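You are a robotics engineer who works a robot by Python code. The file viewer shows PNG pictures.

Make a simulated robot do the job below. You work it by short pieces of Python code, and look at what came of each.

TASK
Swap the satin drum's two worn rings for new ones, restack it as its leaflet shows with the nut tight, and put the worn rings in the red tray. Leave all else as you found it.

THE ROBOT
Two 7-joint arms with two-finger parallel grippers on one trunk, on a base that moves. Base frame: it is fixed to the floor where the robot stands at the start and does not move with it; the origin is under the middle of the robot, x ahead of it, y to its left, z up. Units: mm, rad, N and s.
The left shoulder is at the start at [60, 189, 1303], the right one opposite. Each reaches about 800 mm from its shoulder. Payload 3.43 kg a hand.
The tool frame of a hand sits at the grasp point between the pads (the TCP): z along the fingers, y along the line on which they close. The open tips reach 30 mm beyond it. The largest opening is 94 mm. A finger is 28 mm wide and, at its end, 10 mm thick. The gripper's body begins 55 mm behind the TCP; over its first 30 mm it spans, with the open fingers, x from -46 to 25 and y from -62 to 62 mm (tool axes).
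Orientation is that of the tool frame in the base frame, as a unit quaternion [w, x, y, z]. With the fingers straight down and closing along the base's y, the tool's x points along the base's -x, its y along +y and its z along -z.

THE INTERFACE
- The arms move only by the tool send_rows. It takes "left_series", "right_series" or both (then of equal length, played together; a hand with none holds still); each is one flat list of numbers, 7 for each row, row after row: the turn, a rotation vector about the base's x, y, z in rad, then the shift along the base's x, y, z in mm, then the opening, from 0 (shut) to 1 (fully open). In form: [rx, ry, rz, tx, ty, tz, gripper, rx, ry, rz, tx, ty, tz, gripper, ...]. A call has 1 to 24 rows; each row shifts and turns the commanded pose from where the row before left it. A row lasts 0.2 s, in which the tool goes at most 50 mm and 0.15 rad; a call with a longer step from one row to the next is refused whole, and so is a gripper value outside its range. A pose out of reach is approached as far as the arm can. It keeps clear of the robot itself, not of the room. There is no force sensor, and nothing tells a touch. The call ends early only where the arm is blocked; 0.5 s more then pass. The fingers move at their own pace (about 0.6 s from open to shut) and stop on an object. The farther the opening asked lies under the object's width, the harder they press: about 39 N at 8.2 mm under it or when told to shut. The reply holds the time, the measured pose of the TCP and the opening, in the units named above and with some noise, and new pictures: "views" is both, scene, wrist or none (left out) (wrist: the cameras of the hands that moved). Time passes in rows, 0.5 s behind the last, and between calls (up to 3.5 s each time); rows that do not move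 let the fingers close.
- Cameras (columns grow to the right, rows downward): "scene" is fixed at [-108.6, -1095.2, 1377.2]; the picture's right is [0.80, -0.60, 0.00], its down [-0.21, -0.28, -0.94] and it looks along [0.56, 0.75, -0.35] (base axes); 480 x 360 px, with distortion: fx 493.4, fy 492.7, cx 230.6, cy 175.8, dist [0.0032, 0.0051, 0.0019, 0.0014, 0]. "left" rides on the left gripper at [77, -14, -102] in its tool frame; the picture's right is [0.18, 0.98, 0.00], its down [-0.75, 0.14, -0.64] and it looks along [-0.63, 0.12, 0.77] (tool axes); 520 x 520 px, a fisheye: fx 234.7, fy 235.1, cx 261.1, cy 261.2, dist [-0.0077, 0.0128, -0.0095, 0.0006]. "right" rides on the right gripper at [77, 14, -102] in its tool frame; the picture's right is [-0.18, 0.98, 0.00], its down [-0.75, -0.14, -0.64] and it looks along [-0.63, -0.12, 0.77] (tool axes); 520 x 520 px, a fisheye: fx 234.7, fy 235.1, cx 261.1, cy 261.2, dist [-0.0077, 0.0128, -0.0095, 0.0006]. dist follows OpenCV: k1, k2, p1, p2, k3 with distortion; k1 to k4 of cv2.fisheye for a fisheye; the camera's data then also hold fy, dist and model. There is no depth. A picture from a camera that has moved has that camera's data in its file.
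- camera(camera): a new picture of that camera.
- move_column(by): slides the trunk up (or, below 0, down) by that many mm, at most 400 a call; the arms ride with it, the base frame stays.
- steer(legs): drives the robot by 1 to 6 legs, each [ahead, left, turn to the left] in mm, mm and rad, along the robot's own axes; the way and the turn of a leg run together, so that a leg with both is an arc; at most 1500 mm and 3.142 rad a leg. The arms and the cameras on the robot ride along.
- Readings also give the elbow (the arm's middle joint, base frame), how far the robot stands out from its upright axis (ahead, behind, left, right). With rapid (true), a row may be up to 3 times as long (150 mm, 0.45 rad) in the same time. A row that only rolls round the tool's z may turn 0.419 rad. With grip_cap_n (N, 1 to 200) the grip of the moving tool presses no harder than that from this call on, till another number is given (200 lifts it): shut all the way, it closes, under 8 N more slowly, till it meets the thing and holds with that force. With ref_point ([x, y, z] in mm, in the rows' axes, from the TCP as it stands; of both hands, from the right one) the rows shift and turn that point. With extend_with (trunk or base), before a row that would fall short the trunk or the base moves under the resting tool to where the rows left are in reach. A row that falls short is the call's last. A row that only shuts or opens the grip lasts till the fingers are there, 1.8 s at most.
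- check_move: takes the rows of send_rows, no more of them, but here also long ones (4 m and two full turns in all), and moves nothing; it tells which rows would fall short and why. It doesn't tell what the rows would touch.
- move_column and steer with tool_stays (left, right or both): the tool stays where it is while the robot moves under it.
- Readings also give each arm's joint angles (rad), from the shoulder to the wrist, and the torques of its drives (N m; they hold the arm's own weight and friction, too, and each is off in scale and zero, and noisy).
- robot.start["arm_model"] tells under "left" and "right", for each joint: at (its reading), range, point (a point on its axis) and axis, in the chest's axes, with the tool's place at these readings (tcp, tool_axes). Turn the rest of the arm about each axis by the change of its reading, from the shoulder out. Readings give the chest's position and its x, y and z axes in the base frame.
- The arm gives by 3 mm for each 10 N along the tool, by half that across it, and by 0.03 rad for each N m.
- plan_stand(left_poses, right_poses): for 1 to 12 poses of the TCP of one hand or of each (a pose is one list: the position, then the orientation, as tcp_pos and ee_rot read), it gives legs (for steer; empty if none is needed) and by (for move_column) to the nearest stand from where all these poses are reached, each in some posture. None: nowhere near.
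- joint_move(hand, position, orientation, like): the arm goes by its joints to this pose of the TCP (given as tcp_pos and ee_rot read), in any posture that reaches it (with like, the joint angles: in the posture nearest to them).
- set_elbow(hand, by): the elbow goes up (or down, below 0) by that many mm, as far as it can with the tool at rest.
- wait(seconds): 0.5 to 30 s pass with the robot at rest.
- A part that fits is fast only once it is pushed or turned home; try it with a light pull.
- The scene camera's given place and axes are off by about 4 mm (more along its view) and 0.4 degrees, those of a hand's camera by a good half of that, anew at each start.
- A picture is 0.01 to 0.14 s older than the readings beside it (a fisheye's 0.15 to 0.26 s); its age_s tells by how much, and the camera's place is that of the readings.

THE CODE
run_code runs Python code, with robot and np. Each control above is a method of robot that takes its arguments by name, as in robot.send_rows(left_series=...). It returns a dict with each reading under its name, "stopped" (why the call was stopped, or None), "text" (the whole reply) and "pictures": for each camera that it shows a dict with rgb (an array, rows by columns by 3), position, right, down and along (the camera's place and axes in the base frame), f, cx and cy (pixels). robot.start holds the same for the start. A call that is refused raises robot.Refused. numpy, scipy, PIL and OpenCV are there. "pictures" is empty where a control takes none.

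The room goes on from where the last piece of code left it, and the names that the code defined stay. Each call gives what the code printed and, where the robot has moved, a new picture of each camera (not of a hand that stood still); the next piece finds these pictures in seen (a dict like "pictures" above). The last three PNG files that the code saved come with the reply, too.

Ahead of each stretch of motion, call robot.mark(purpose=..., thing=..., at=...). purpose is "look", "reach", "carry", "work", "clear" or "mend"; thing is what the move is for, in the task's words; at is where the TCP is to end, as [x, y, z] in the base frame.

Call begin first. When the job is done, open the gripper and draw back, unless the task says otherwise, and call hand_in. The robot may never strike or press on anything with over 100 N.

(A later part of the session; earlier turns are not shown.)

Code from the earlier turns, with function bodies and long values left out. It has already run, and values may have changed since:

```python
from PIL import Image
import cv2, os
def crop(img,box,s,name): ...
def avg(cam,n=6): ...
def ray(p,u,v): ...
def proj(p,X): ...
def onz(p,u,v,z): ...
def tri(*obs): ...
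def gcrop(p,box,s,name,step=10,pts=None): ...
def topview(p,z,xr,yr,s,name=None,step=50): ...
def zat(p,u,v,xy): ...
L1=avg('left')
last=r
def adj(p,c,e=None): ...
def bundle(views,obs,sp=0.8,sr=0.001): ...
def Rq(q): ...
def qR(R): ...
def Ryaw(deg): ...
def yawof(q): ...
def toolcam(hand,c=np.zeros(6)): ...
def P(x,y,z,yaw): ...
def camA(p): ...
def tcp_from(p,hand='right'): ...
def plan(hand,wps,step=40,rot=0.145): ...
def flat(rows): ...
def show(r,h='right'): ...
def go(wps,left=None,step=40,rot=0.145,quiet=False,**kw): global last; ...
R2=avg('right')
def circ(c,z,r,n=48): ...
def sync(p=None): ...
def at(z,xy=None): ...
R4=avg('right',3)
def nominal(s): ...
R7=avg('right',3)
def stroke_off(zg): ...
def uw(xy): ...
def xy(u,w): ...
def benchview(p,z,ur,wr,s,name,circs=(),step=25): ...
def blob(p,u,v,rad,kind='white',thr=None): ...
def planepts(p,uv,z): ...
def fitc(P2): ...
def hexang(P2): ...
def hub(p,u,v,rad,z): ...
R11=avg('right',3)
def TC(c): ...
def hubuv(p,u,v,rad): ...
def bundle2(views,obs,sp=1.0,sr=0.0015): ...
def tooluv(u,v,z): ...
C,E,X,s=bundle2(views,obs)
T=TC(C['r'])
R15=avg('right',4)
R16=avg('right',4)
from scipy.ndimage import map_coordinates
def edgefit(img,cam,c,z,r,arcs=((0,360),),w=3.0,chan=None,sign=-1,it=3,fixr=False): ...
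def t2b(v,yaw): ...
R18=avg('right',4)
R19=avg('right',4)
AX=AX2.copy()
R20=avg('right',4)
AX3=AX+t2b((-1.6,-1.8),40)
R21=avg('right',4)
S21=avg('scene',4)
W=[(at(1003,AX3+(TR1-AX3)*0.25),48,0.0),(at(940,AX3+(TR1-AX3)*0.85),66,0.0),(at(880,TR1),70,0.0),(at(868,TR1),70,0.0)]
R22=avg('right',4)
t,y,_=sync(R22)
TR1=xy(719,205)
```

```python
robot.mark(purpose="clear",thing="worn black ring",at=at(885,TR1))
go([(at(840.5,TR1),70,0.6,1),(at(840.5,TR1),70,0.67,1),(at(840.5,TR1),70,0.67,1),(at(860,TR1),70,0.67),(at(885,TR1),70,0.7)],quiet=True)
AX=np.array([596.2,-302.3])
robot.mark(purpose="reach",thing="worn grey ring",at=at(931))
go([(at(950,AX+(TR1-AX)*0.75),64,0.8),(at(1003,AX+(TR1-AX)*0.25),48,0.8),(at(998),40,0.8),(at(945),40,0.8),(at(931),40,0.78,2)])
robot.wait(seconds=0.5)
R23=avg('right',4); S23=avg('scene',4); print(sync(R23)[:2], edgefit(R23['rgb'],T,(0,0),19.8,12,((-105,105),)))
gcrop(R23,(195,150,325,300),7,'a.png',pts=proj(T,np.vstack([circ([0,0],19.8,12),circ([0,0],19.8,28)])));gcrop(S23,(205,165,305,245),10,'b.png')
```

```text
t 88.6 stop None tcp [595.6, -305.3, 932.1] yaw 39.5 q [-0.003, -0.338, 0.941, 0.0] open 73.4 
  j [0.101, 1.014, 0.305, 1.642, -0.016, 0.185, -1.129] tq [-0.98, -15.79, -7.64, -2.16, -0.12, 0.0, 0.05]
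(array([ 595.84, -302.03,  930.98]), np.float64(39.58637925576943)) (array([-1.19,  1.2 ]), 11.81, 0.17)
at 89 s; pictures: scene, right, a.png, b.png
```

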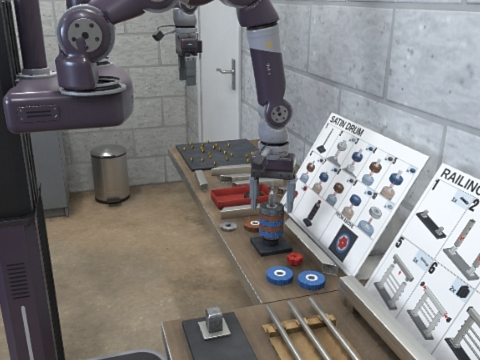

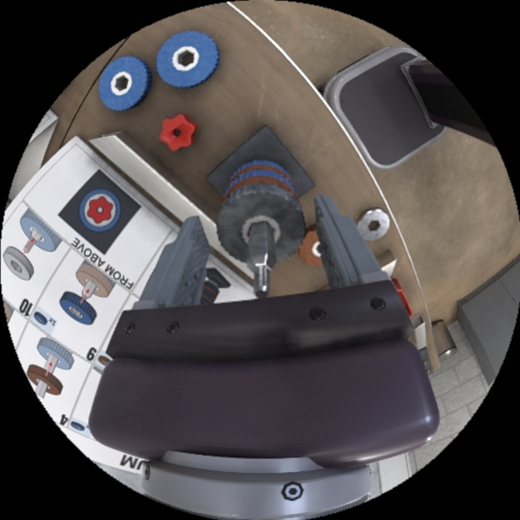

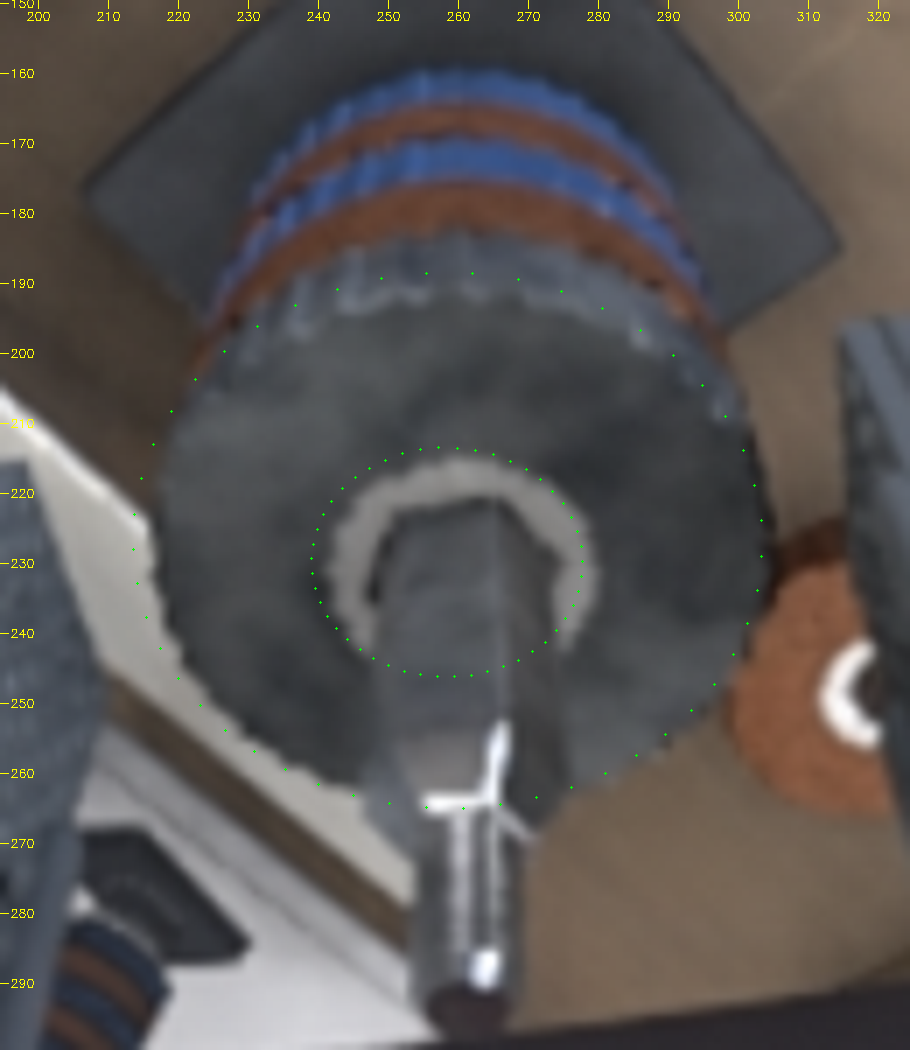

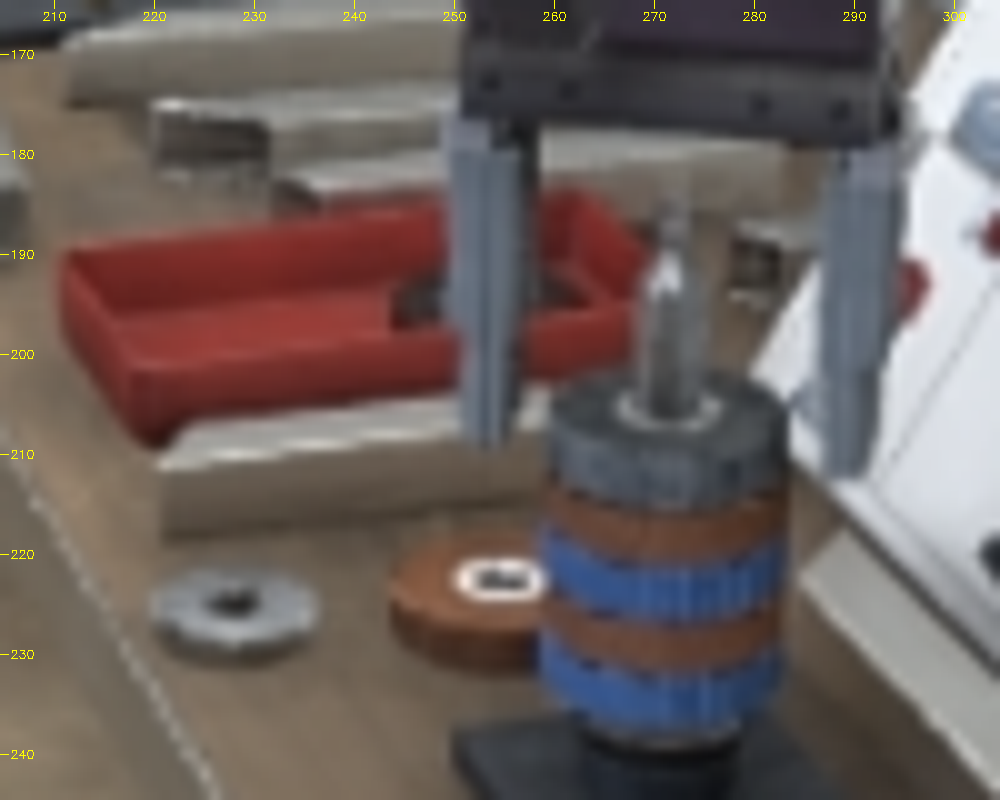

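```python
AX4=AX+t2b((-1.2,1.2),40)
go([(at(931,AX4),40,0.7,1),(at(931,AX4),40,0.0,1)])
R24=avg('right',2)
TR2=xy(651,217); print(TR2)
robot.mark(purpose="carry",thing="worn grey ring",at=at(841,TR2))
go([(at(948,AX4),40,0.0,2),(at(1003,AX4),40,0.0,3)])
robot.wait(seconds=0.5)
R25=avg('right',4); S25=avg('scene',4); print(sync(R25)[:2], edgefit(R25['rgb'],T,(0,0),19.8,12))
gcrop(R25,(195,130,325,280),7,'a.png',pts=proj(T,np.vstack([circ([0,0],19.8,12),circ([0,0],105.7,12),circ([0,0],105.7,28)])))
go([(at(1003,AX4+(TR2-AX4)*0.25),56,0.0),(at(940,AX4+(TR2-AX4)*0.85),89,0.0),(at(882,TR2),100,0.0),(at(868,TR2),100,0.0,2)])
robot.wait(seconds=0.5)
R26=avg('right',4); t,y,_=sync(R26); print(t,y,uw(t))
benchview(adj(R26,C['r']),822,(570,800),(130,300),4,'b.png',step=10,circs=[(*uw(t),28)])
```

```text
t 90.2 stop None tcp [596.9, -302.8, 930.6] yaw 39.4 q [-0.001, -0.337, 0.941, 0.0] open 56.6 
  j [0.096, 1.007, 0.309, 1.649, -0.007, 0.176, -1.133] tq [-1.13, -15.44, -7.77, -2.01, 0.07, 0.14, -0.03]
[685.89 -21.14]
t 91.7 stop None tcp [597.8, -300.8, 1002.1] yaw 39.4 q [-0.001, -0.337, 0.941, 0.001] open 56.6 
  j [0.093, 0.812, 0.283, 1.766, -0.002, 0.281, -1.136] tq [-0.66, -14.57, -8.61, -2.8, -0.03, 0.12, 0.02]
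(array([ 598.99, -300.81, 1001.25]), np.float64(39.46351130204309)) (array([-0.57,  0.16]), 11.95, 0.19)
t 94.7 stop None tcp [684.5, -20.3, 867.8] yaw -260.4 q [0.002, 0.764, -0.646, 0.001] open 56.6 
  j [-0.621, 1.332, 0.216, 1.218, -0.014, 0.374, -1.459] tq [-1.0, -17.63, -8.54, -2.85, -0.14, -0.02, 0.04]
[685.51 -18.83 868.48] -260.48104497531574 [649.85 219.03]
at 95 s; pictures: scene, right, a.png, b.png
```

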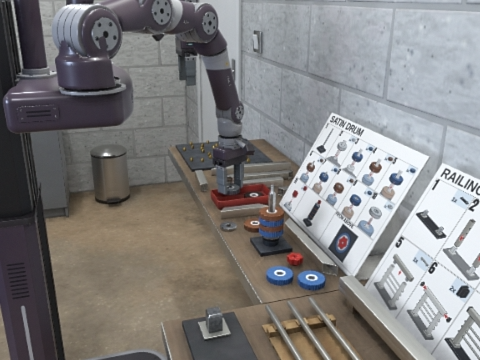

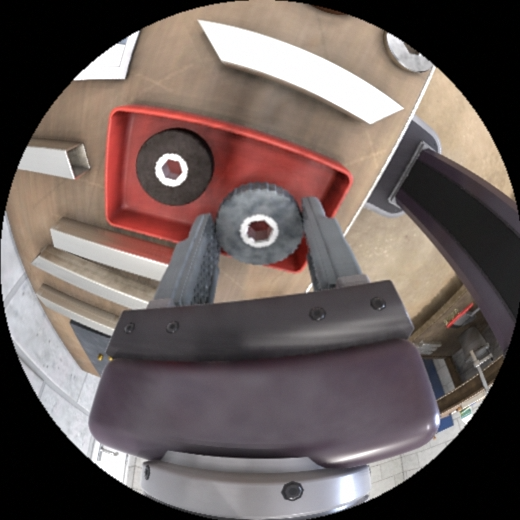

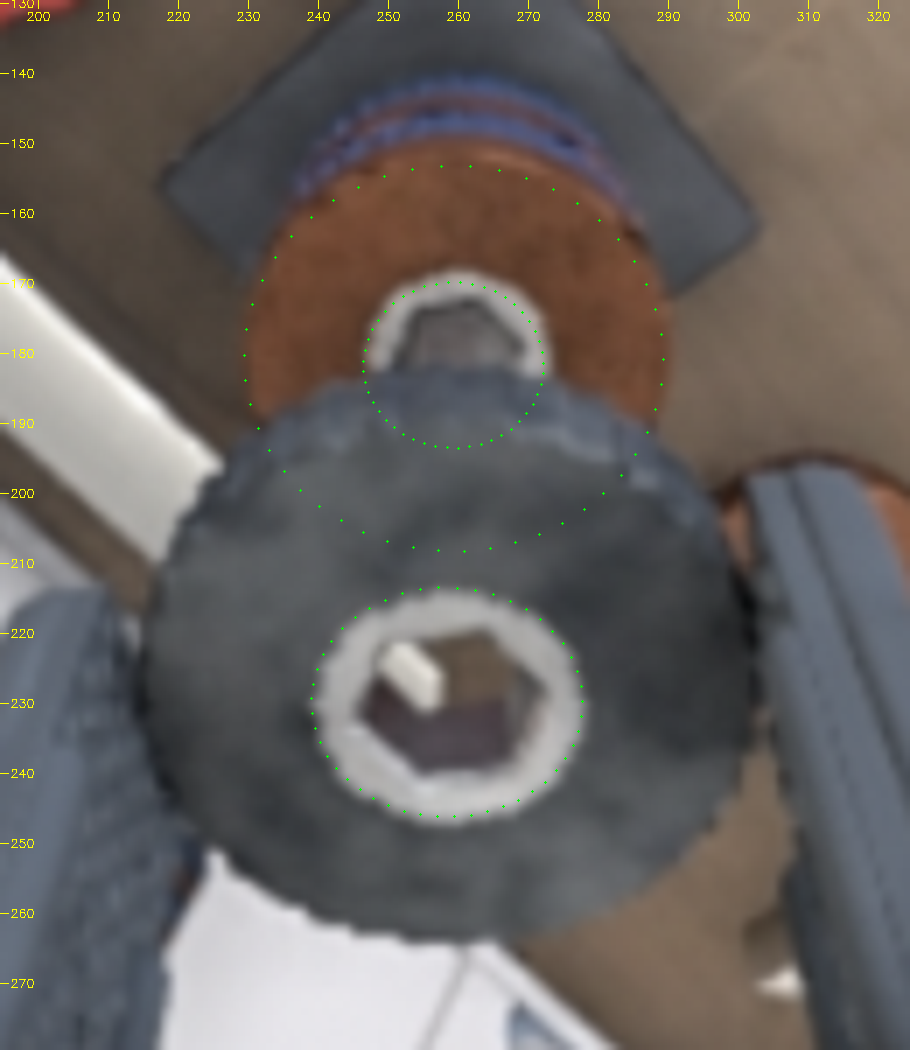

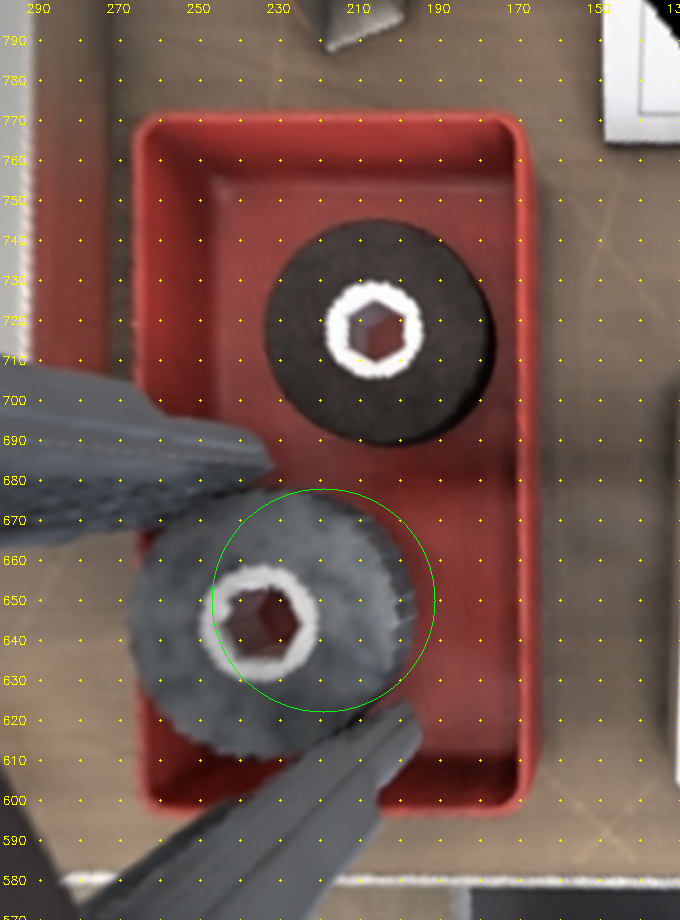

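```python
TR2=xy(651.5,216)
go([(at(848,TR2),100,0.0,1),(at(839,TR2),100,0.0,3)])
print(sync()[:2])
def hexfit(img,cam,c,z,r0=7.6,rr=(6.0,10.3),chan=None,sign=1,arcs=((0,360),)):
    """best-scoring hexagon (corner angle in cam's frame, across-flats) by the radial edge"""
    g=img.astype(float); g=g.mean(2) if chan is None else g@np.array(chan,float)
    a=np.radians(np.concatenate([np.arange(a0,a1,2.) for a0,a1 in arcs])); best=[]
    def sc(ph,h,dx=0,dy=0):
        rel=(a-np.radians(ph))%(np.pi/3)-np.pi/6; r=h/np.cos(rel); out=0
        for s_,e in((1,.45),(-1,-.45)):
            uv=proj(cam,np.c_[c[0]+dx+(r+e)*np.cos(a),c[1]+dy+(r+e)*np.sin(a),np.full(len(a),z)])
            out=out+s_*map_coordinates(g,[uv[:,1],uv[:,0]],order=1)
        return np.mean(np.sqrt(np.clip(out*sign if sign else np.abs(out),0,None)))
    best=max((sc(ph,h),ph,h) for ph in np.arange(0,60,1.) for h in np.arange(6.6,8.4,.15))
    return np.round(best,2)
def hexpts(c,z,ph,h): a=np.radians(ph+60*np.arange(6)); return np.c_[c[0]+h/np.cos(np.pi/6)*np.cos(a),c[1]+h/np.cos(np.pi/6)*np.sin(a),np.full(6,z)]
ims=[]
for nm,p,z in(('blue',R18,19),('blue bench',R19,19),('black',R21,19.5),('black tray',R22,19.5),('grey',R25,19.8),('grey tray',R26,19.8)):
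    c=edgefit(p['rgb'],T,(0,0),z,12)[0]; b=hexfit(p['rgb'],T,c,z); print(nm,c,b,round(sync(p)[1],1))
```

```text
t 96.2 stop None tcp [687.6, -21.5, 840.3] yaw -260.4 q [0.002, 0.764, -0.646, 0.0] open 56.6 
  j [-0.614, 1.431, 0.202, 1.129, -0.007, 0.38, -1.471] tq [-1.74, -15.19, -8.06, -2.93, 0.16, -0.05, 0.01]
(array([685.31, -20.63, 840.63]), np.float64(-260.41833583137105))
blue [0.68 0.12] [ 5.82 37.    7.2 ] 39.7
blue bench [0.73 0.13] [ 6.67 29.    7.05] -20.5
black [-1.16  0.24] [ 4.94 14.    7.05] 39.6
black tray [-1.14  0.25] [ 6.54 29.    7.65] 69.5
grey [-0.57  0.16] [ 5.06 21.    7.35] 39.5
grey tray [-0.56  0.16] [ 7.21 25.    7.35] -260.5
at 96 s; pictures: scene, right
```

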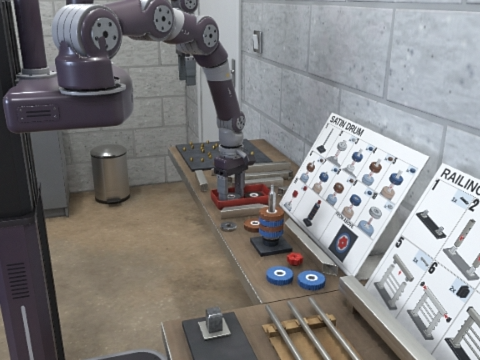

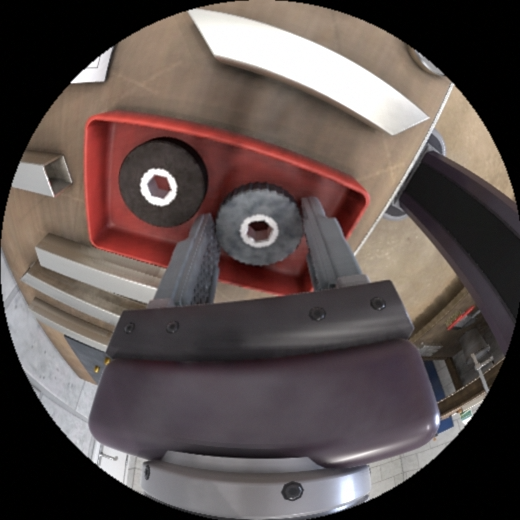

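```python
def rect(p,cam,c,z,half=14,s=13,ph=None,h=7.4):
    a=np.arange(-half,half,1/s); Yy,Xx=np.meshgrid(a,-a)
    m=proj(cam,np.c_[c[0]+Xx.ravel(),c[1]+Yy.ravel(),np.full(Xx.size,z)]).reshape(Xx.shape+(2,)).astype(np.float32)
    im=cv2.remap(p['rgb'],m[...,0],m[...,1],cv2.INTER_CUBIC)
    if ph is not None:
        q=hexpts((0,0),0,ph,h); q=np.c_[(q[:,1]+half)*s,(half-q[:,0])*s]
        for k in range(6): cv2.circle(im,tuple(int(v) for v in q[k]),2,(0,255,0),-1)
    return im
ims=[]
for nm,p,z in(('blue',R18,19),('blue bench',R19,19),('black tray',R22,19.5),('grey',R25,19.8),('grey tray',R26,19.8)):
    c=edgefit(p['rgb'],T,(0,0),z,12)[0]; ims.append(rect(p,T,c,z,ph=29.8))
ims.append(rect(R15,T,(0.8,0),24.7,ph=29.8,h=7.8))
Image.fromarray(np.vstack([np.hstack(ims[:3]),np.hstack(ims[3:])])).save('a.png')
c=edgefit(R25['rgb'],T,(1,0),104,12,((-90,90),)); print(c)
c3=edgefit(R23['rgb'],T,(0,0),19.8,12,((-105,105),))[0]; c0=edgefit(R20['rgb'],T,(0,0),19.5,12,((-105,105),))[0]; c6=edgefit(R16['rgb'],T,(1,0),19,12,((-125,125),))[0]
Image.fromarray(np.hstack([rect(R25,T,c[0],104,ph=29.8),rect(R20,T,c0,19.5,ph=29.8),rect(R16,T,c6,19,ph=29.8)])).save('b.png')
Rb=adj(R19,C['r']); hb=hub(Rb,307,130,30,815.5); print(hb)
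print(hub(adj(R11,C['r']),341,144,26,815.5), hub(adj(R20,C['r']),189,61,16,815.5))
```

```text
(array([1.76, 0.99]), 12.03, 0.12)
{'c': [519.19, -418.99], 'r': np.float64(11.98), 'hc': [518.75, -419.17], 'hr': np.float64(7.71), 'corner': np.float64(21.5), 'amp': np.float64(0.42), 'uv': array([307.03, 129.48])}
{'c': [519.47, -418.74], 'r': np.float64(12.15), 'hc': [519.54, -419.06], 'hr': np.float64(7.62), 'corner': np.float64(21.5), 'amp': np.float64(0.45), 'uv': array([341.9, 143.6])} {'c': [518.55, -417.62], 'r': np.float64(12.12), 'hc': [518.3, -417.34], 'hr': np.float64(7.76), 'corner': np.float64(22.2), 'amp': np.float64(0.37), 'uv': array([186.68,  60.89])}
at 96 s; pictures: a.png, b.png
```

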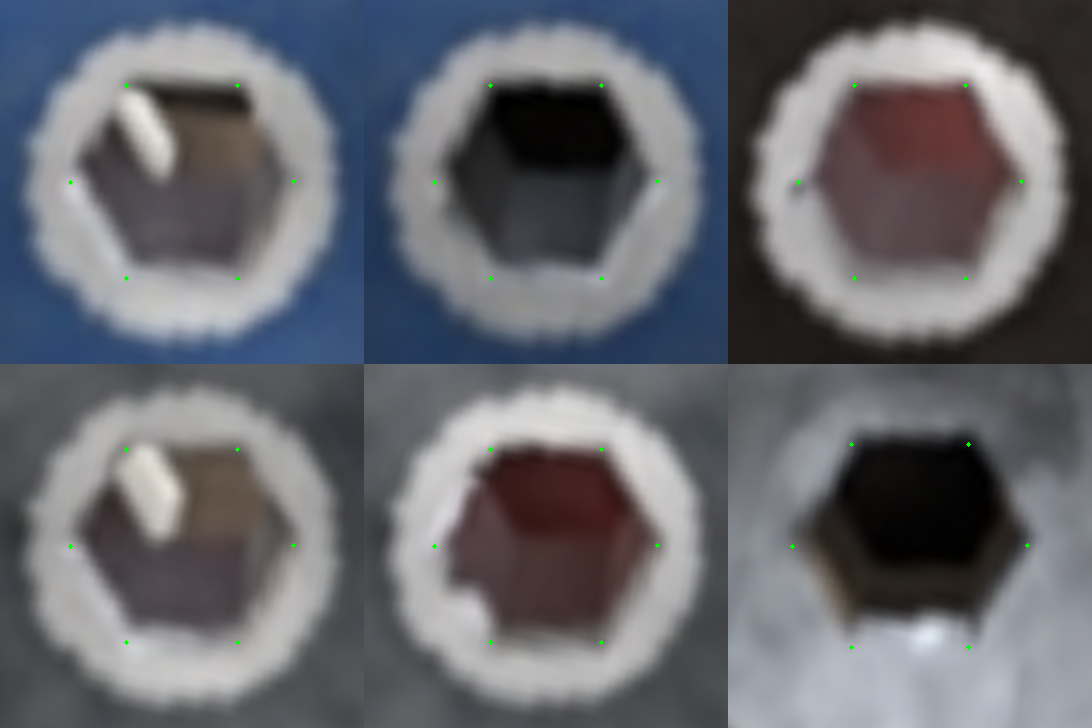

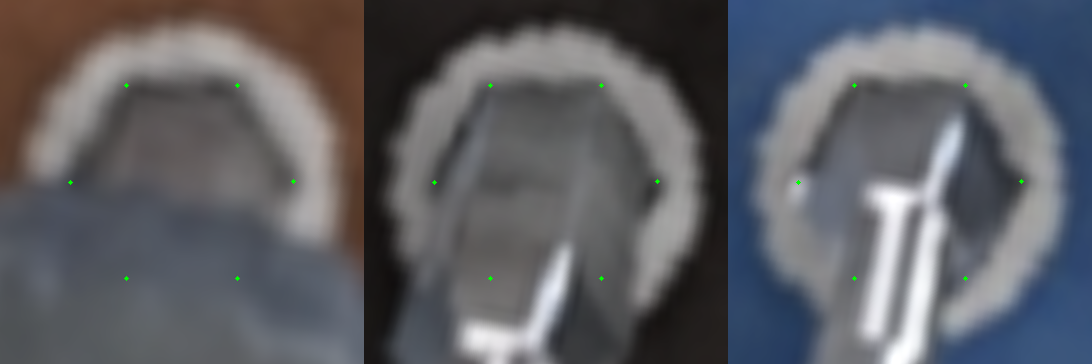

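```python
robot.mark(purpose="clear",thing="worn grey ring",at=at(885,TR2))
go([(at(840,TR2),100,0.6,1),(at(840,TR2),100,0.67,1),(at(840,TR2),100,0.67,1),(at(860,TR2),100,0.67),(at(885,TR2),100,0.7)],quiet=True)
NB=np.array([519.2,-419.3]); YB=-8.3
robot.mark(purpose="reach",thing="new blue ring",at=at(834.5,NB))
L=lambda f:TR2+(NB-TR2)*f
go([(at(965,L(0.2)),80,0.76),(at(1008,L(0.5)),50,0.76),(at(1008,L(0.8)),22,0.76),(at(950,L(0.97)),0,0.76),(at(890,NB),YB,0.76),(at(860,NB),YB,0.76,2)])
robot.wait(seconds=0.5)
R27=avg('right',4); t,y,_=sync(R27); print(t,y)
zt=t[2]-815.5; c=edgefit(R27['rgb'],T,(0,0),zt,12); print(zt,c)
Image.fromarray(rect(R27,T,c[0],zt,s=25,ph=29.8)).save('a.png')
```

```text
t 103.5 stop None tcp [520.2, -419.9, 859.4] yaw -8.7 q [0.0, 0.076, 0.997, 0.001] open 70.5 
  j [0.463, 1.208, 0.387, 1.37, 0.01, 0.175, -0.675] tq [-0.78, -15.67, -7.84, -2.03, -0.08, 0.12, 0.04]
[ 522.35 -418.38  858.32] -8.856063408390497
42.81507882587425 (array([ 2.03, -0.38]), 12.08, 0.15)
at 104 s; pictures: scene, right, a.png
```

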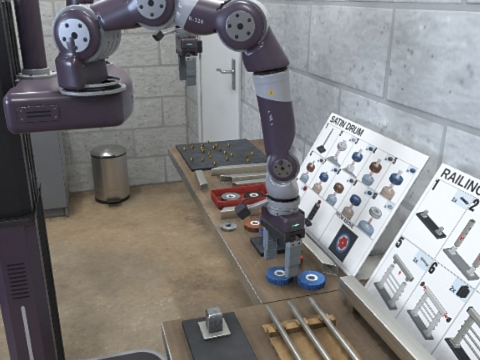

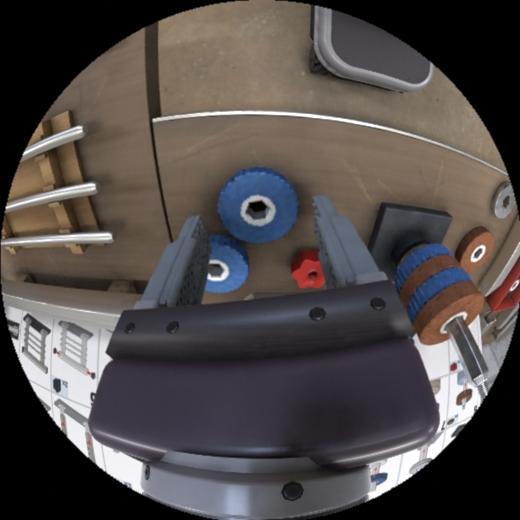

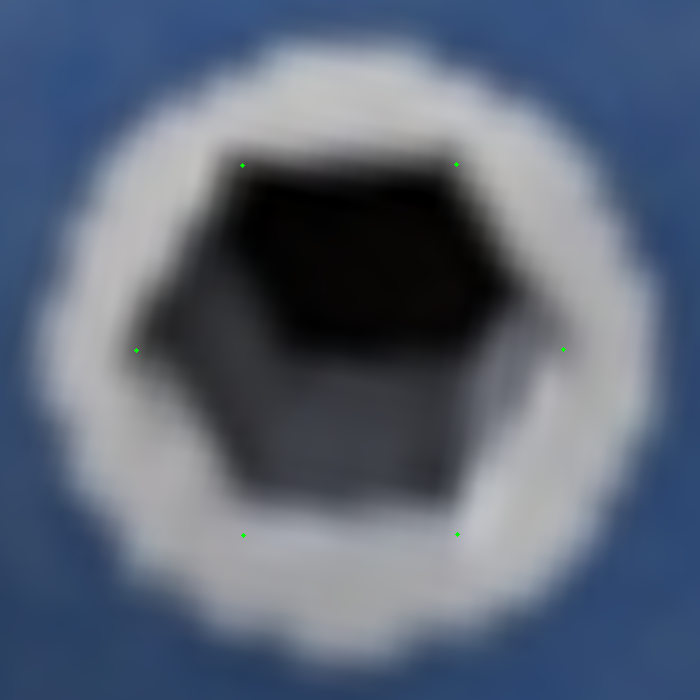

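```python
NB2=NB+t2b((1.7,-0.4),YB)
go([(at(843,NB2),YB,0.74,1),(at(835,NB2),YB,0.72,2),(at(835,NB2),YB,0.0,1)])
robot.mark(purpose="carry",thing="new blue ring",at=at(930))
AX=np.array([596.8,-301.8])
L=lambda f:NB2+(AX-NB2)*f
go([(at(850,NB2),YB,0.0,1),(at(930,L(0.05)),5,0.0),(at(1000,L(0.45)),22,0.0),(at(1008,L(0.9)),38,0.0),(at(1003),40,0.0,2)])
robot.wait(seconds=0.5)
R28=avg('right',4); S28=avg('scene',4); t,y,Rr=sync(R28); print(t,y,Rr.apply([0,0,1])*1000,last['right_tcp_pos'])
cr=edgefit(R28['rgb'],T,(0,0),19.5,12); cs_=edgefit(R28['rgb'],T,(0,0),1003-897.3,12,((-80,80),)); print(cr,cs_)
print('ref',edgefit(R25['rgb'],T,(0,0),19.8,12),edgefit(R25['rgb'],T,(1,0),1002-897.3,12,((-80,80),)))
Image.fromarray(np.hstack([rect(R28,T,cr[0],19.5,s=18,ph=29.8),rect(R28,T,cs_[0],105.7,s=18,ph=29.8)])).save('a.png')
gcrop(S28,(245,165,300,225),14,'b.png',step=5)
```

```text
t 105.8 stop None tcp [517.4, -420.3, 834.5] yaw -8.8 q [-0.001, 0.077, 0.997, 0.003] open 56.6 
  j [0.471, 1.285, 0.382, 1.307, 0.014, 0.171, -0.684] tq [-0.8, -15.93, -7.82, -2.14, -0.07, 0.13, 0.02]
t 108.6 stop None tcp [596.4, -300.6, 1002.3] yaw 39.6 q [-0.003, -0.339, 0.941, -0.001] open 56.6 
  j [0.091, 0.747, 0.401, 1.696, -0.01, 0.298, -1.126] tq [-0.5, -15.04, -8.45, -2.43, -0.02, 0.04, -0.02]
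[ 598.01 -300.32 1001.82] 39.5176701898406 [  -3.43   -1.24 -999.99] [596.4, -300.6, 1002.3]
(array([-1.86, -0.01]), 12.1, 0.15) (array([-0.03, -0.5 ]), 12.15, 0.15)
ref (array([-0.57,  0.16]), 11.95, 0.19) (array([1.4 , 0.98]), 12.16, 0.12)
at 109 s; pictures: scene, right, a.png, b.png
```

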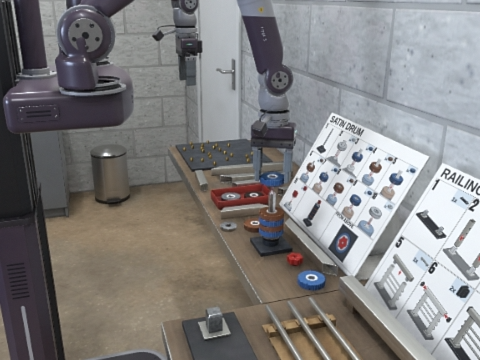

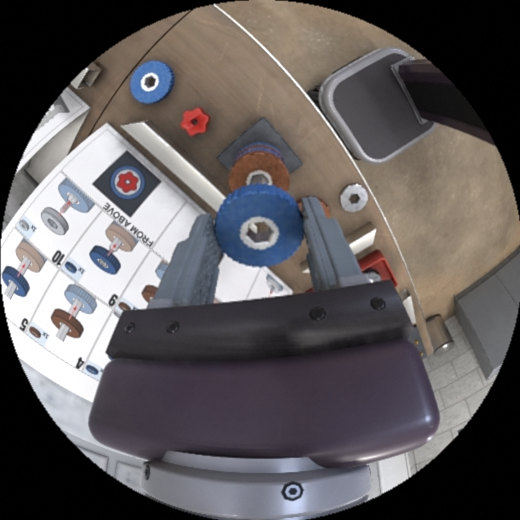

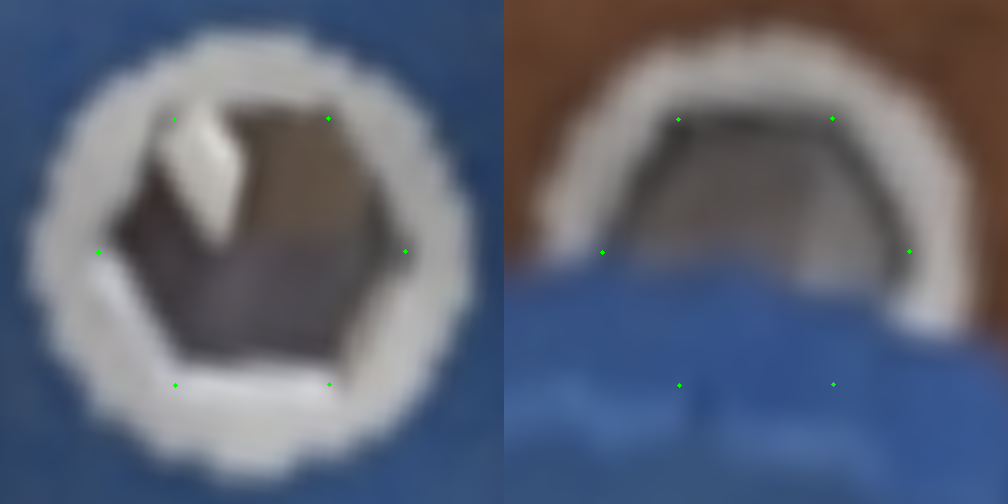

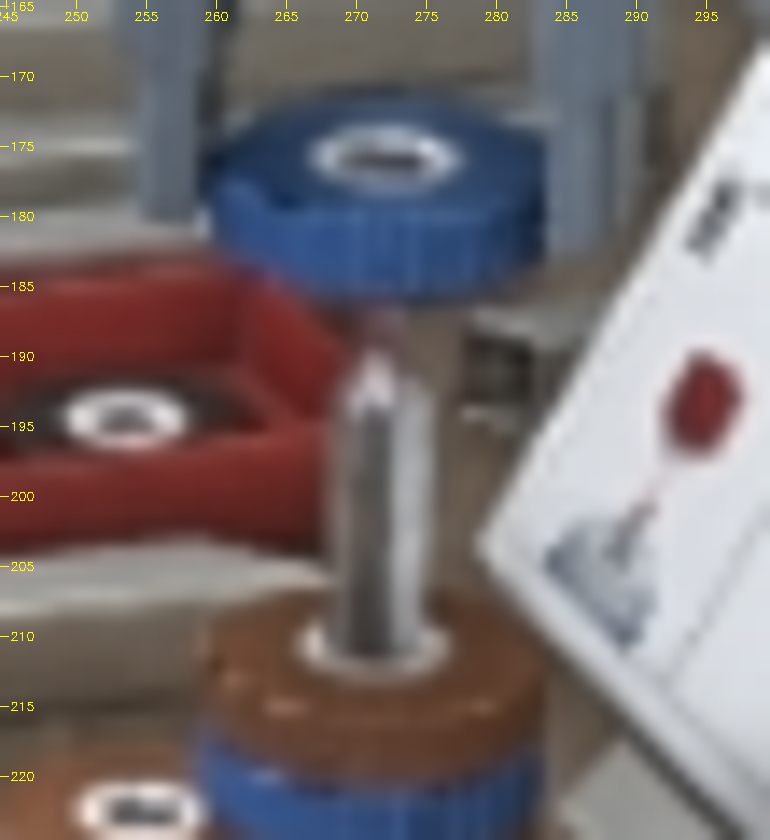

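```python
AXb=AX+t2b((1.9,-0.4),40); print(AXb)
go([(at(997,AXb),40,0.0,1),(at(982,AXb),40,0.0,2)])
robot.wait(seconds=0.5)
R29=avg('right',4); t,y,Rr=sync(R29); print(t,y,Rr.apply([0,0,1])*1000,last['right_tcp_pos'])
cr=edgefit(R29['rgb'],T,(-1,0),18.7,12); print(cr)
zt=982-897.3
print(edgefit(R29['rgb'],T,(-1,0),zt+14,28,((-60,60),),chan=(1,0,-1),w=2,fixr=True))
print('ref',edgefit(R28['rgb'],T,(0,0),104.7+14,28,((-60,60),),chan=(1,0,-1),w=2,fixr=True))
Image.fromarray(rect(R29,T,cr[0],18.7,s=30,ph=29.8)).save('a.png')
```

```text
[ 595.6  -303.33]
t 110.1 stop None tcp [595.3, -303.0, 980.9] yaw 39.5 q [-0.002, -0.338, 0.941, 0.0] open 56.6 
  j [0.099, 0.803, 0.415, 1.662, -0.012, 0.265, -1.133] tq [-0.79, -15.42, -8.06, -2.2, -0.12, -0.01, 0.04]
[ 594.97 -301.22  982.28] 39.682366015216246 [   -2.65    -1.17 -1000.  ] [595.3, -303.0, 980.9]
(array([-1.36,  0.09]), 12.02, 0.16)
(array([-2.7 ,  0.31]), 28.0, 0.15)
ref (array([-0.03, -0.61]), 28.0, 0.07)
at 111 s; pictures: scene, right, a.png
```

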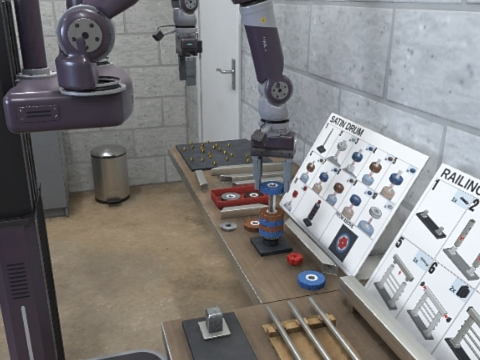

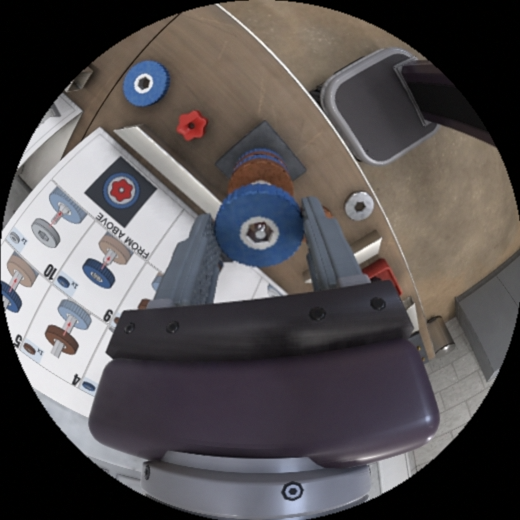

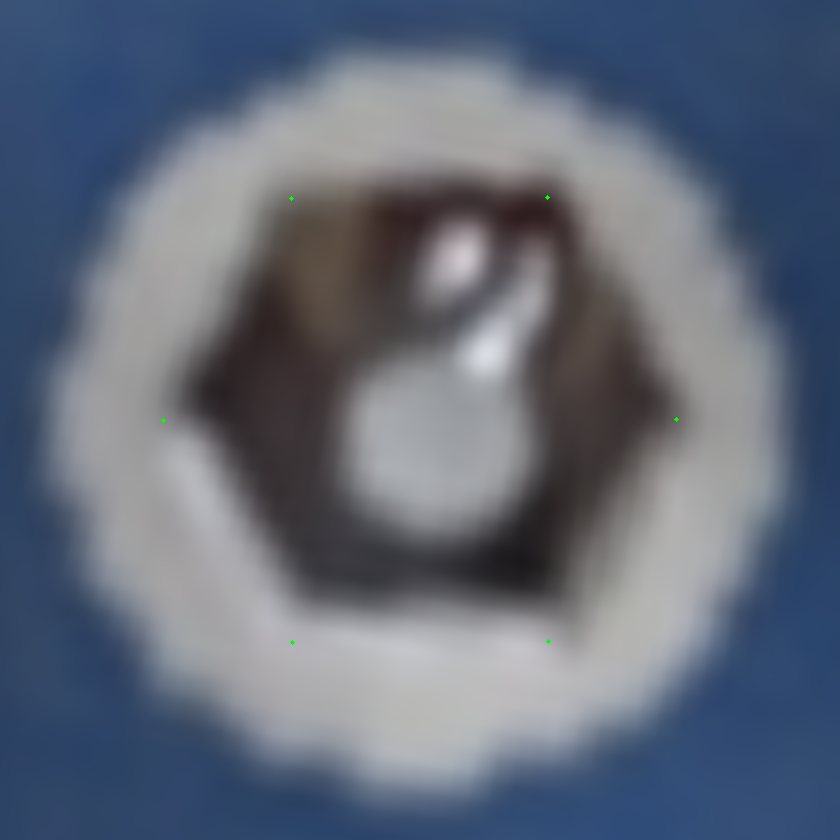

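```python
AXb=AXb+t2b((-0.7,0.35),40); print(AXb)
go([(at(978,AXb),40,0.0,1),(at(964,AXb),40,0.0,4)])
print(sync()[:2])
```

```text
[ 595.91 -302.61]
t 111.9 stop None tcp [595.9, -303.1, 963.1] yaw 39.5 q [-0.003, -0.338, 0.941, 0.001] open 56.6 
  j [0.096, 0.852, 0.426, 1.628, -0.014, 0.239, -1.127] tq [-0.8, -15.63, -8.09, -2.12, -0.1, 0.02, 0.01]
(array([ 594.96, -301.08,  963.84]), np.float64(39.47384566514077))
at 112 s; pictures: scene, right
```

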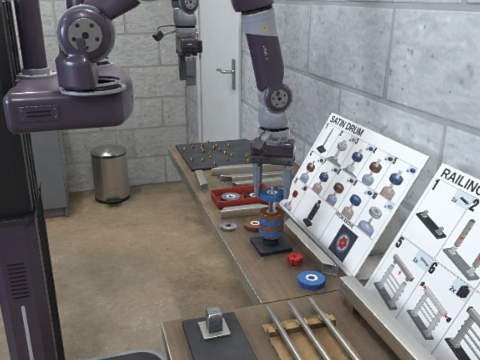

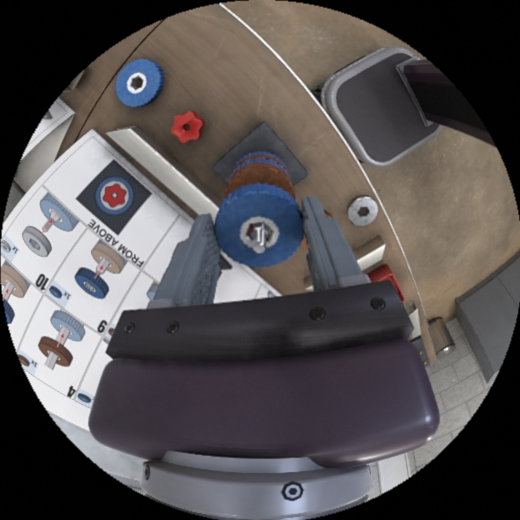

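```python
robot.mark(purpose="work",thing="new blue ring",at=at(930,AXb))
go([(at(936,AXb),40,0.0,3),(at(927,AXb),40,0.0,3)])
R30=avg('right',3); S30=avg('scene',4); print(sync(R30)[:2],edgefit(R30['rgb'],T,(-1,0),18.7,12,((-105,105),)))
gcrop(S30,(245,175,300,245),14,'b.png',step=5)
for nm,p,uv,rad in (('R2',R2,(181,130.5),12),('R7',R7,(197,215),12),('R4',R4,(180,116),14),('L1',None,0,0)):
    if p: print(nm,hub(adj(p,C['r']),*uv,rad,815.5))
print(hub(adj(L1,C['l']),221,179,10,815.5))
```

```text
t 113.4 stop None tcp [596.3, -302.4, 928.9] yaw 39.5 q [-0.002, -0.338, 0.941, 0.0] open 56.6 
  j [0.096, 0.955, 0.436, 1.552, -0.014, 0.202, -1.127] tq [-1.33, -12.28, -6.79, -1.95, 0.07, -0.04, -0.04]
(array([ 594.97, -300.34,  929.8 ]), np.float64(39.6427184584966)) (array([-1.49,  0.06]), 12.13, 0.13)
R2 {'c': [632.22, -197.9], 'r': np.float64(12.19), 'hc': [632.13, -198.3], 'hr': np.float64(7.71), 'corner': np.float64(8.0), 'amp': np.float64(0.35), 'uv': array([180.5 , 130.67])}
R7 {'c': [633.38, -198.69], 'r': np.float64(12.23), 'hc': [633.2, -199.28], 'hr': np.float64(7.49), 'corner': np.float64(7.7), 'amp': np.float64(0.41), 'uv': array([197.12, 215.83])}
R4 {'c': [627.82, -195.37], 'r': np.float64(12.18), 'hc': [627.87, -195.69], 'hr': np.float64(7.68), 'corner': np.float64(12.5), 'amp': np.float64(0.45), 'uv': array([179.51, 116.58])}
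{'c': [633.89, -198.58], 'r': np.float64(12.75), 'hc': [633.22, -198.39], 'hr': np.float64(7.01), 'corner': np.float64(7.7), 'amp': np.float64(0.16), 'uv': array([221.14, 178.94])}
at 113 s; pictures: scene, right, b.png
```

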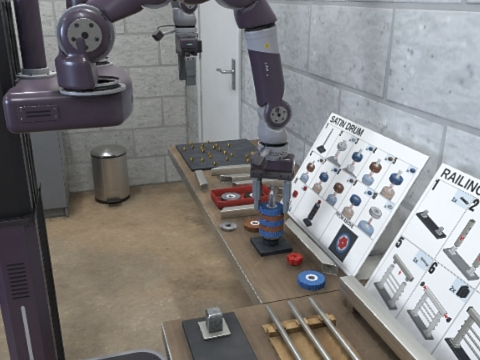

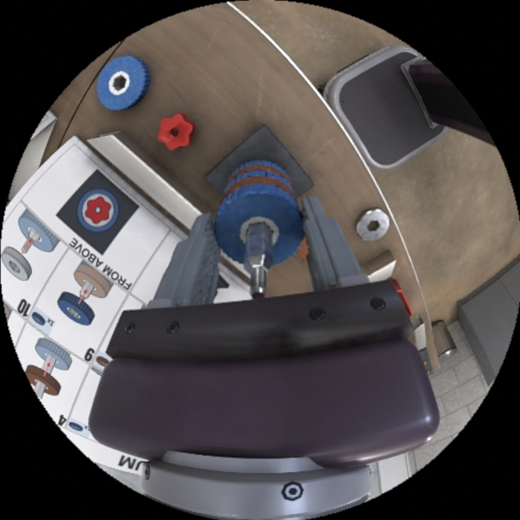

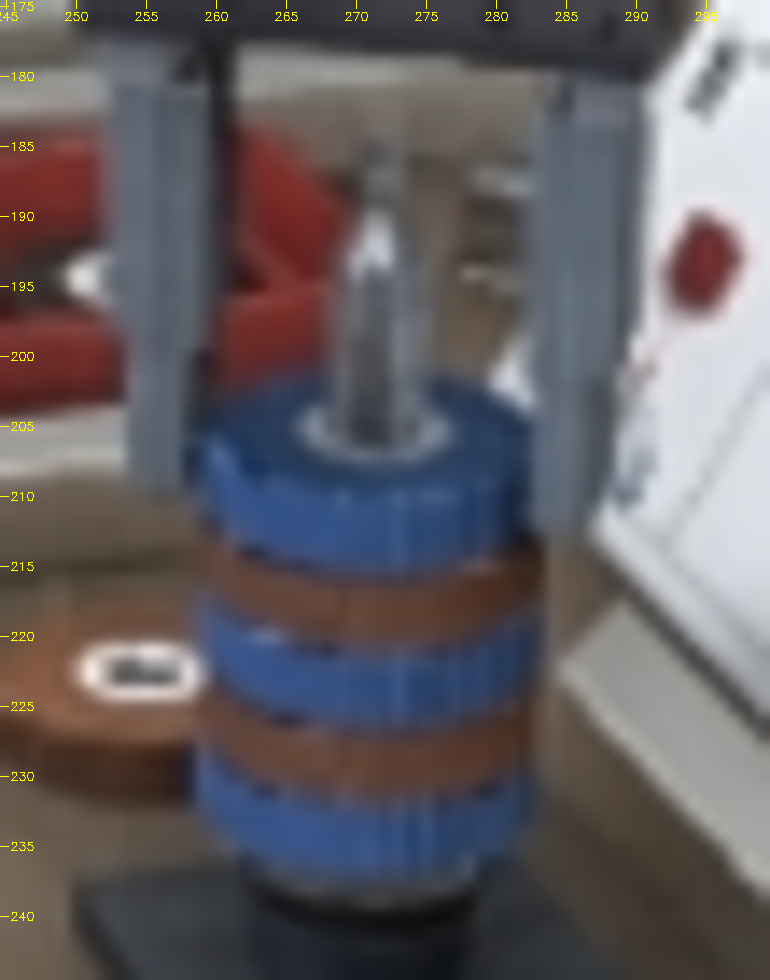

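```python
robot.mark(purpose="clear",thing="new blue ring",at=at(1000,AXb))
go([(at(929.5,AXb),40,0.6,1),(at(929.5,AXb),40,0.76,1),(at(931,AXb),40,0.76,1),(at(1000,AXb),40,0.76)],quiet=True)
BR=np.array([632.6,-199.2]); YR=-22.0
robot.mark(purpose="reach",thing="new brown ring",at=at(835,BR))
L=lambda f:AXb+(BR-AXb)*f
go([(at(1005,L(0.55)),15,0.76),(at(960,L(1)),-10,0.76),(at(920,BR),YR,0.76),(at(875,BR),YR,0.76),(at(860,BR),YR,0.76,2)])
robot.wait(seconds=0.5)
R31=avg('right',4); t,y,_=sync(R31); print(t,y)
zt=(t[2]+860)/2-815.5; c=edgefit(R31['rgb'],T,(0,0),zt,12); print(zt,c)
Image.fromarray(rect(R31,T,c[0],zt,s=25,ph=29.8)).save('a.png')
```

```text
t 118.4 stop None tcp [630.9, -200.4, 860.0] yaw -22.3 q [-0.001, 0.193, 0.981, -0.001] open 71.6 
  j [-0.192, 1.169, 0.447, 1.358, -0.016, 0.168, 0.243] tq [-0.66, -16.29, -7.48, -1.74, -0.06, -0.01, 0.0]
[ 634.26 -198.91  860.77] -22.27432538898887
44.88568652288086 (array([1.15, 1.95]), 12.1, 0.15)
at 119 s; pictures: scene, right, a.png
```

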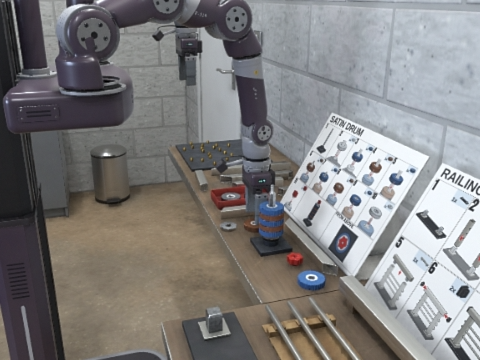

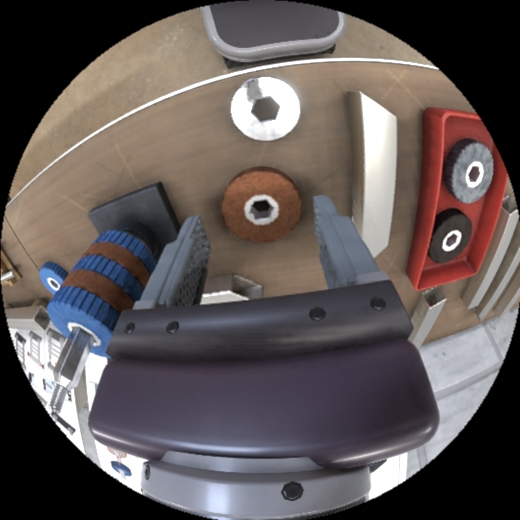

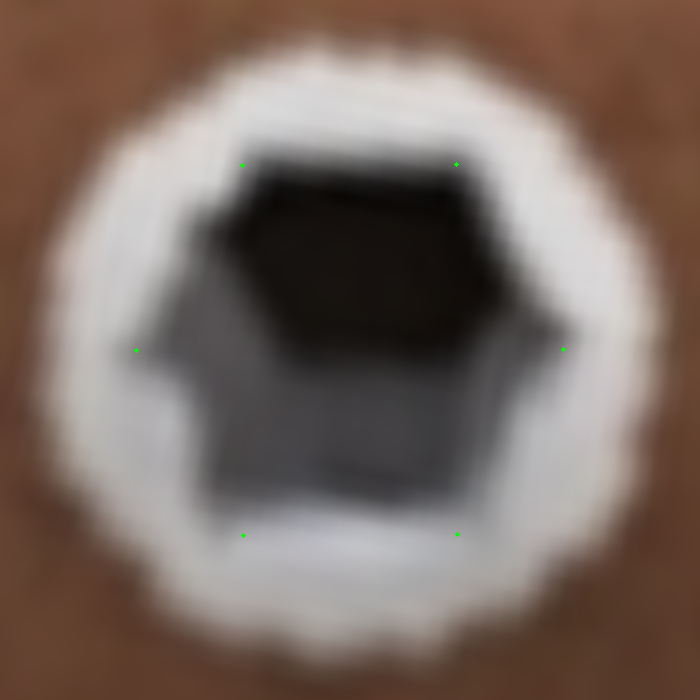

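```python
BR2=BR+t2b((0.5,1.9),YR)
go([(at(843,BR2),YR,0.74,1),(at(835,BR2),YR,0.72,2),(at(835,BR2),YR,0.0,1)])
robot.mark(purpose="carry",thing="new brown ring",at=at(944))
AX=np.array([596.0,-302.0])
L=lambda f:BR2+(AX-BR2)*f
go([(at(850,BR2),YR,0.0,1),(at(925,BR2),-20,0.0),(at(1003,L(0.3)),8,0.0),(at(1008,L(0.9)),36,0.0),(at(1003),40,0.0,2)])
robot.wait(seconds=0.5)
R32=avg('right',4); t,y,Rr=sync(R32); print(t,y,Rr.apply([0,0,1])*1000,last['right_tcp_pos'])
for z in (18.5,19.5): print(z,edgefit(R32['rgb'],T,(0,0),z,12))
zz=(1003+t[2]+last['right_tcp_pos'][2])/3
cs_=edgefit(R32['rgb'],T,(0,0),zz-883.4,28,((-60,60),),chan=(1,0,-1),w=3,fixr=True); print(zz,cs_,edgefit(R32['rgb'],T,(0,0),zz-911.2,12,((-45,45),),fixr=True))
cr=edgefit(R32['rgb'],T,(0,0),19,12)
Image.fromarray(rect(R32,T,cr[0],19,s=25,ph=29.8)).save('a.png')
gcrop(R32,(195,130,325,280),7,'b.png',pts=proj(T,np.vstack([circ(cs_[0],zz-883.4,28),circ(cs_[0],zz-911.2,12)])))
```

```text
t 120.9 stop None tcp [632.0, -197.5, 835.1] yaw -22.4 q [-0.001, 0.194, 0.981, 0.0] open 56.6 
  j [-0.194, 1.257, 0.436, 1.288, 0.009, 0.162, 0.222] tq [-0.69, -15.6, -7.61, -2.09, -0.11, 0.12, 0.04]
t 123.8 stop None tcp [597.0, -303.5, 1003.2] yaw 39.6 q [-0.001, -0.339, 0.941, 0.002] open 56.6 
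  j [0.101, 0.724, 0.443, 1.667, 0.005, 0.309, -1.152] tq [-1.13, -15.02, -8.31, -2.41, -0.11, -0.01, 0.02]
[ 595.27 -302.21 1002.95] 39.50067251582615 [   -0.91     2.97 -1000.  ] [597.0, -303.5, 1003.2]
18.5 (array([0.37, 0.05]), 12.06, 0.17)
19.5 (array([-0.25, -0.08]), 12.15, 0.17)
1003.0507958558613 (array([-1.59,  0.42]), 28.0, 0.11) (array([-1.56,  0.1 ]), 12.0, 0.09)
at 124 s; pictures: scene, right, a.png, b.png
```

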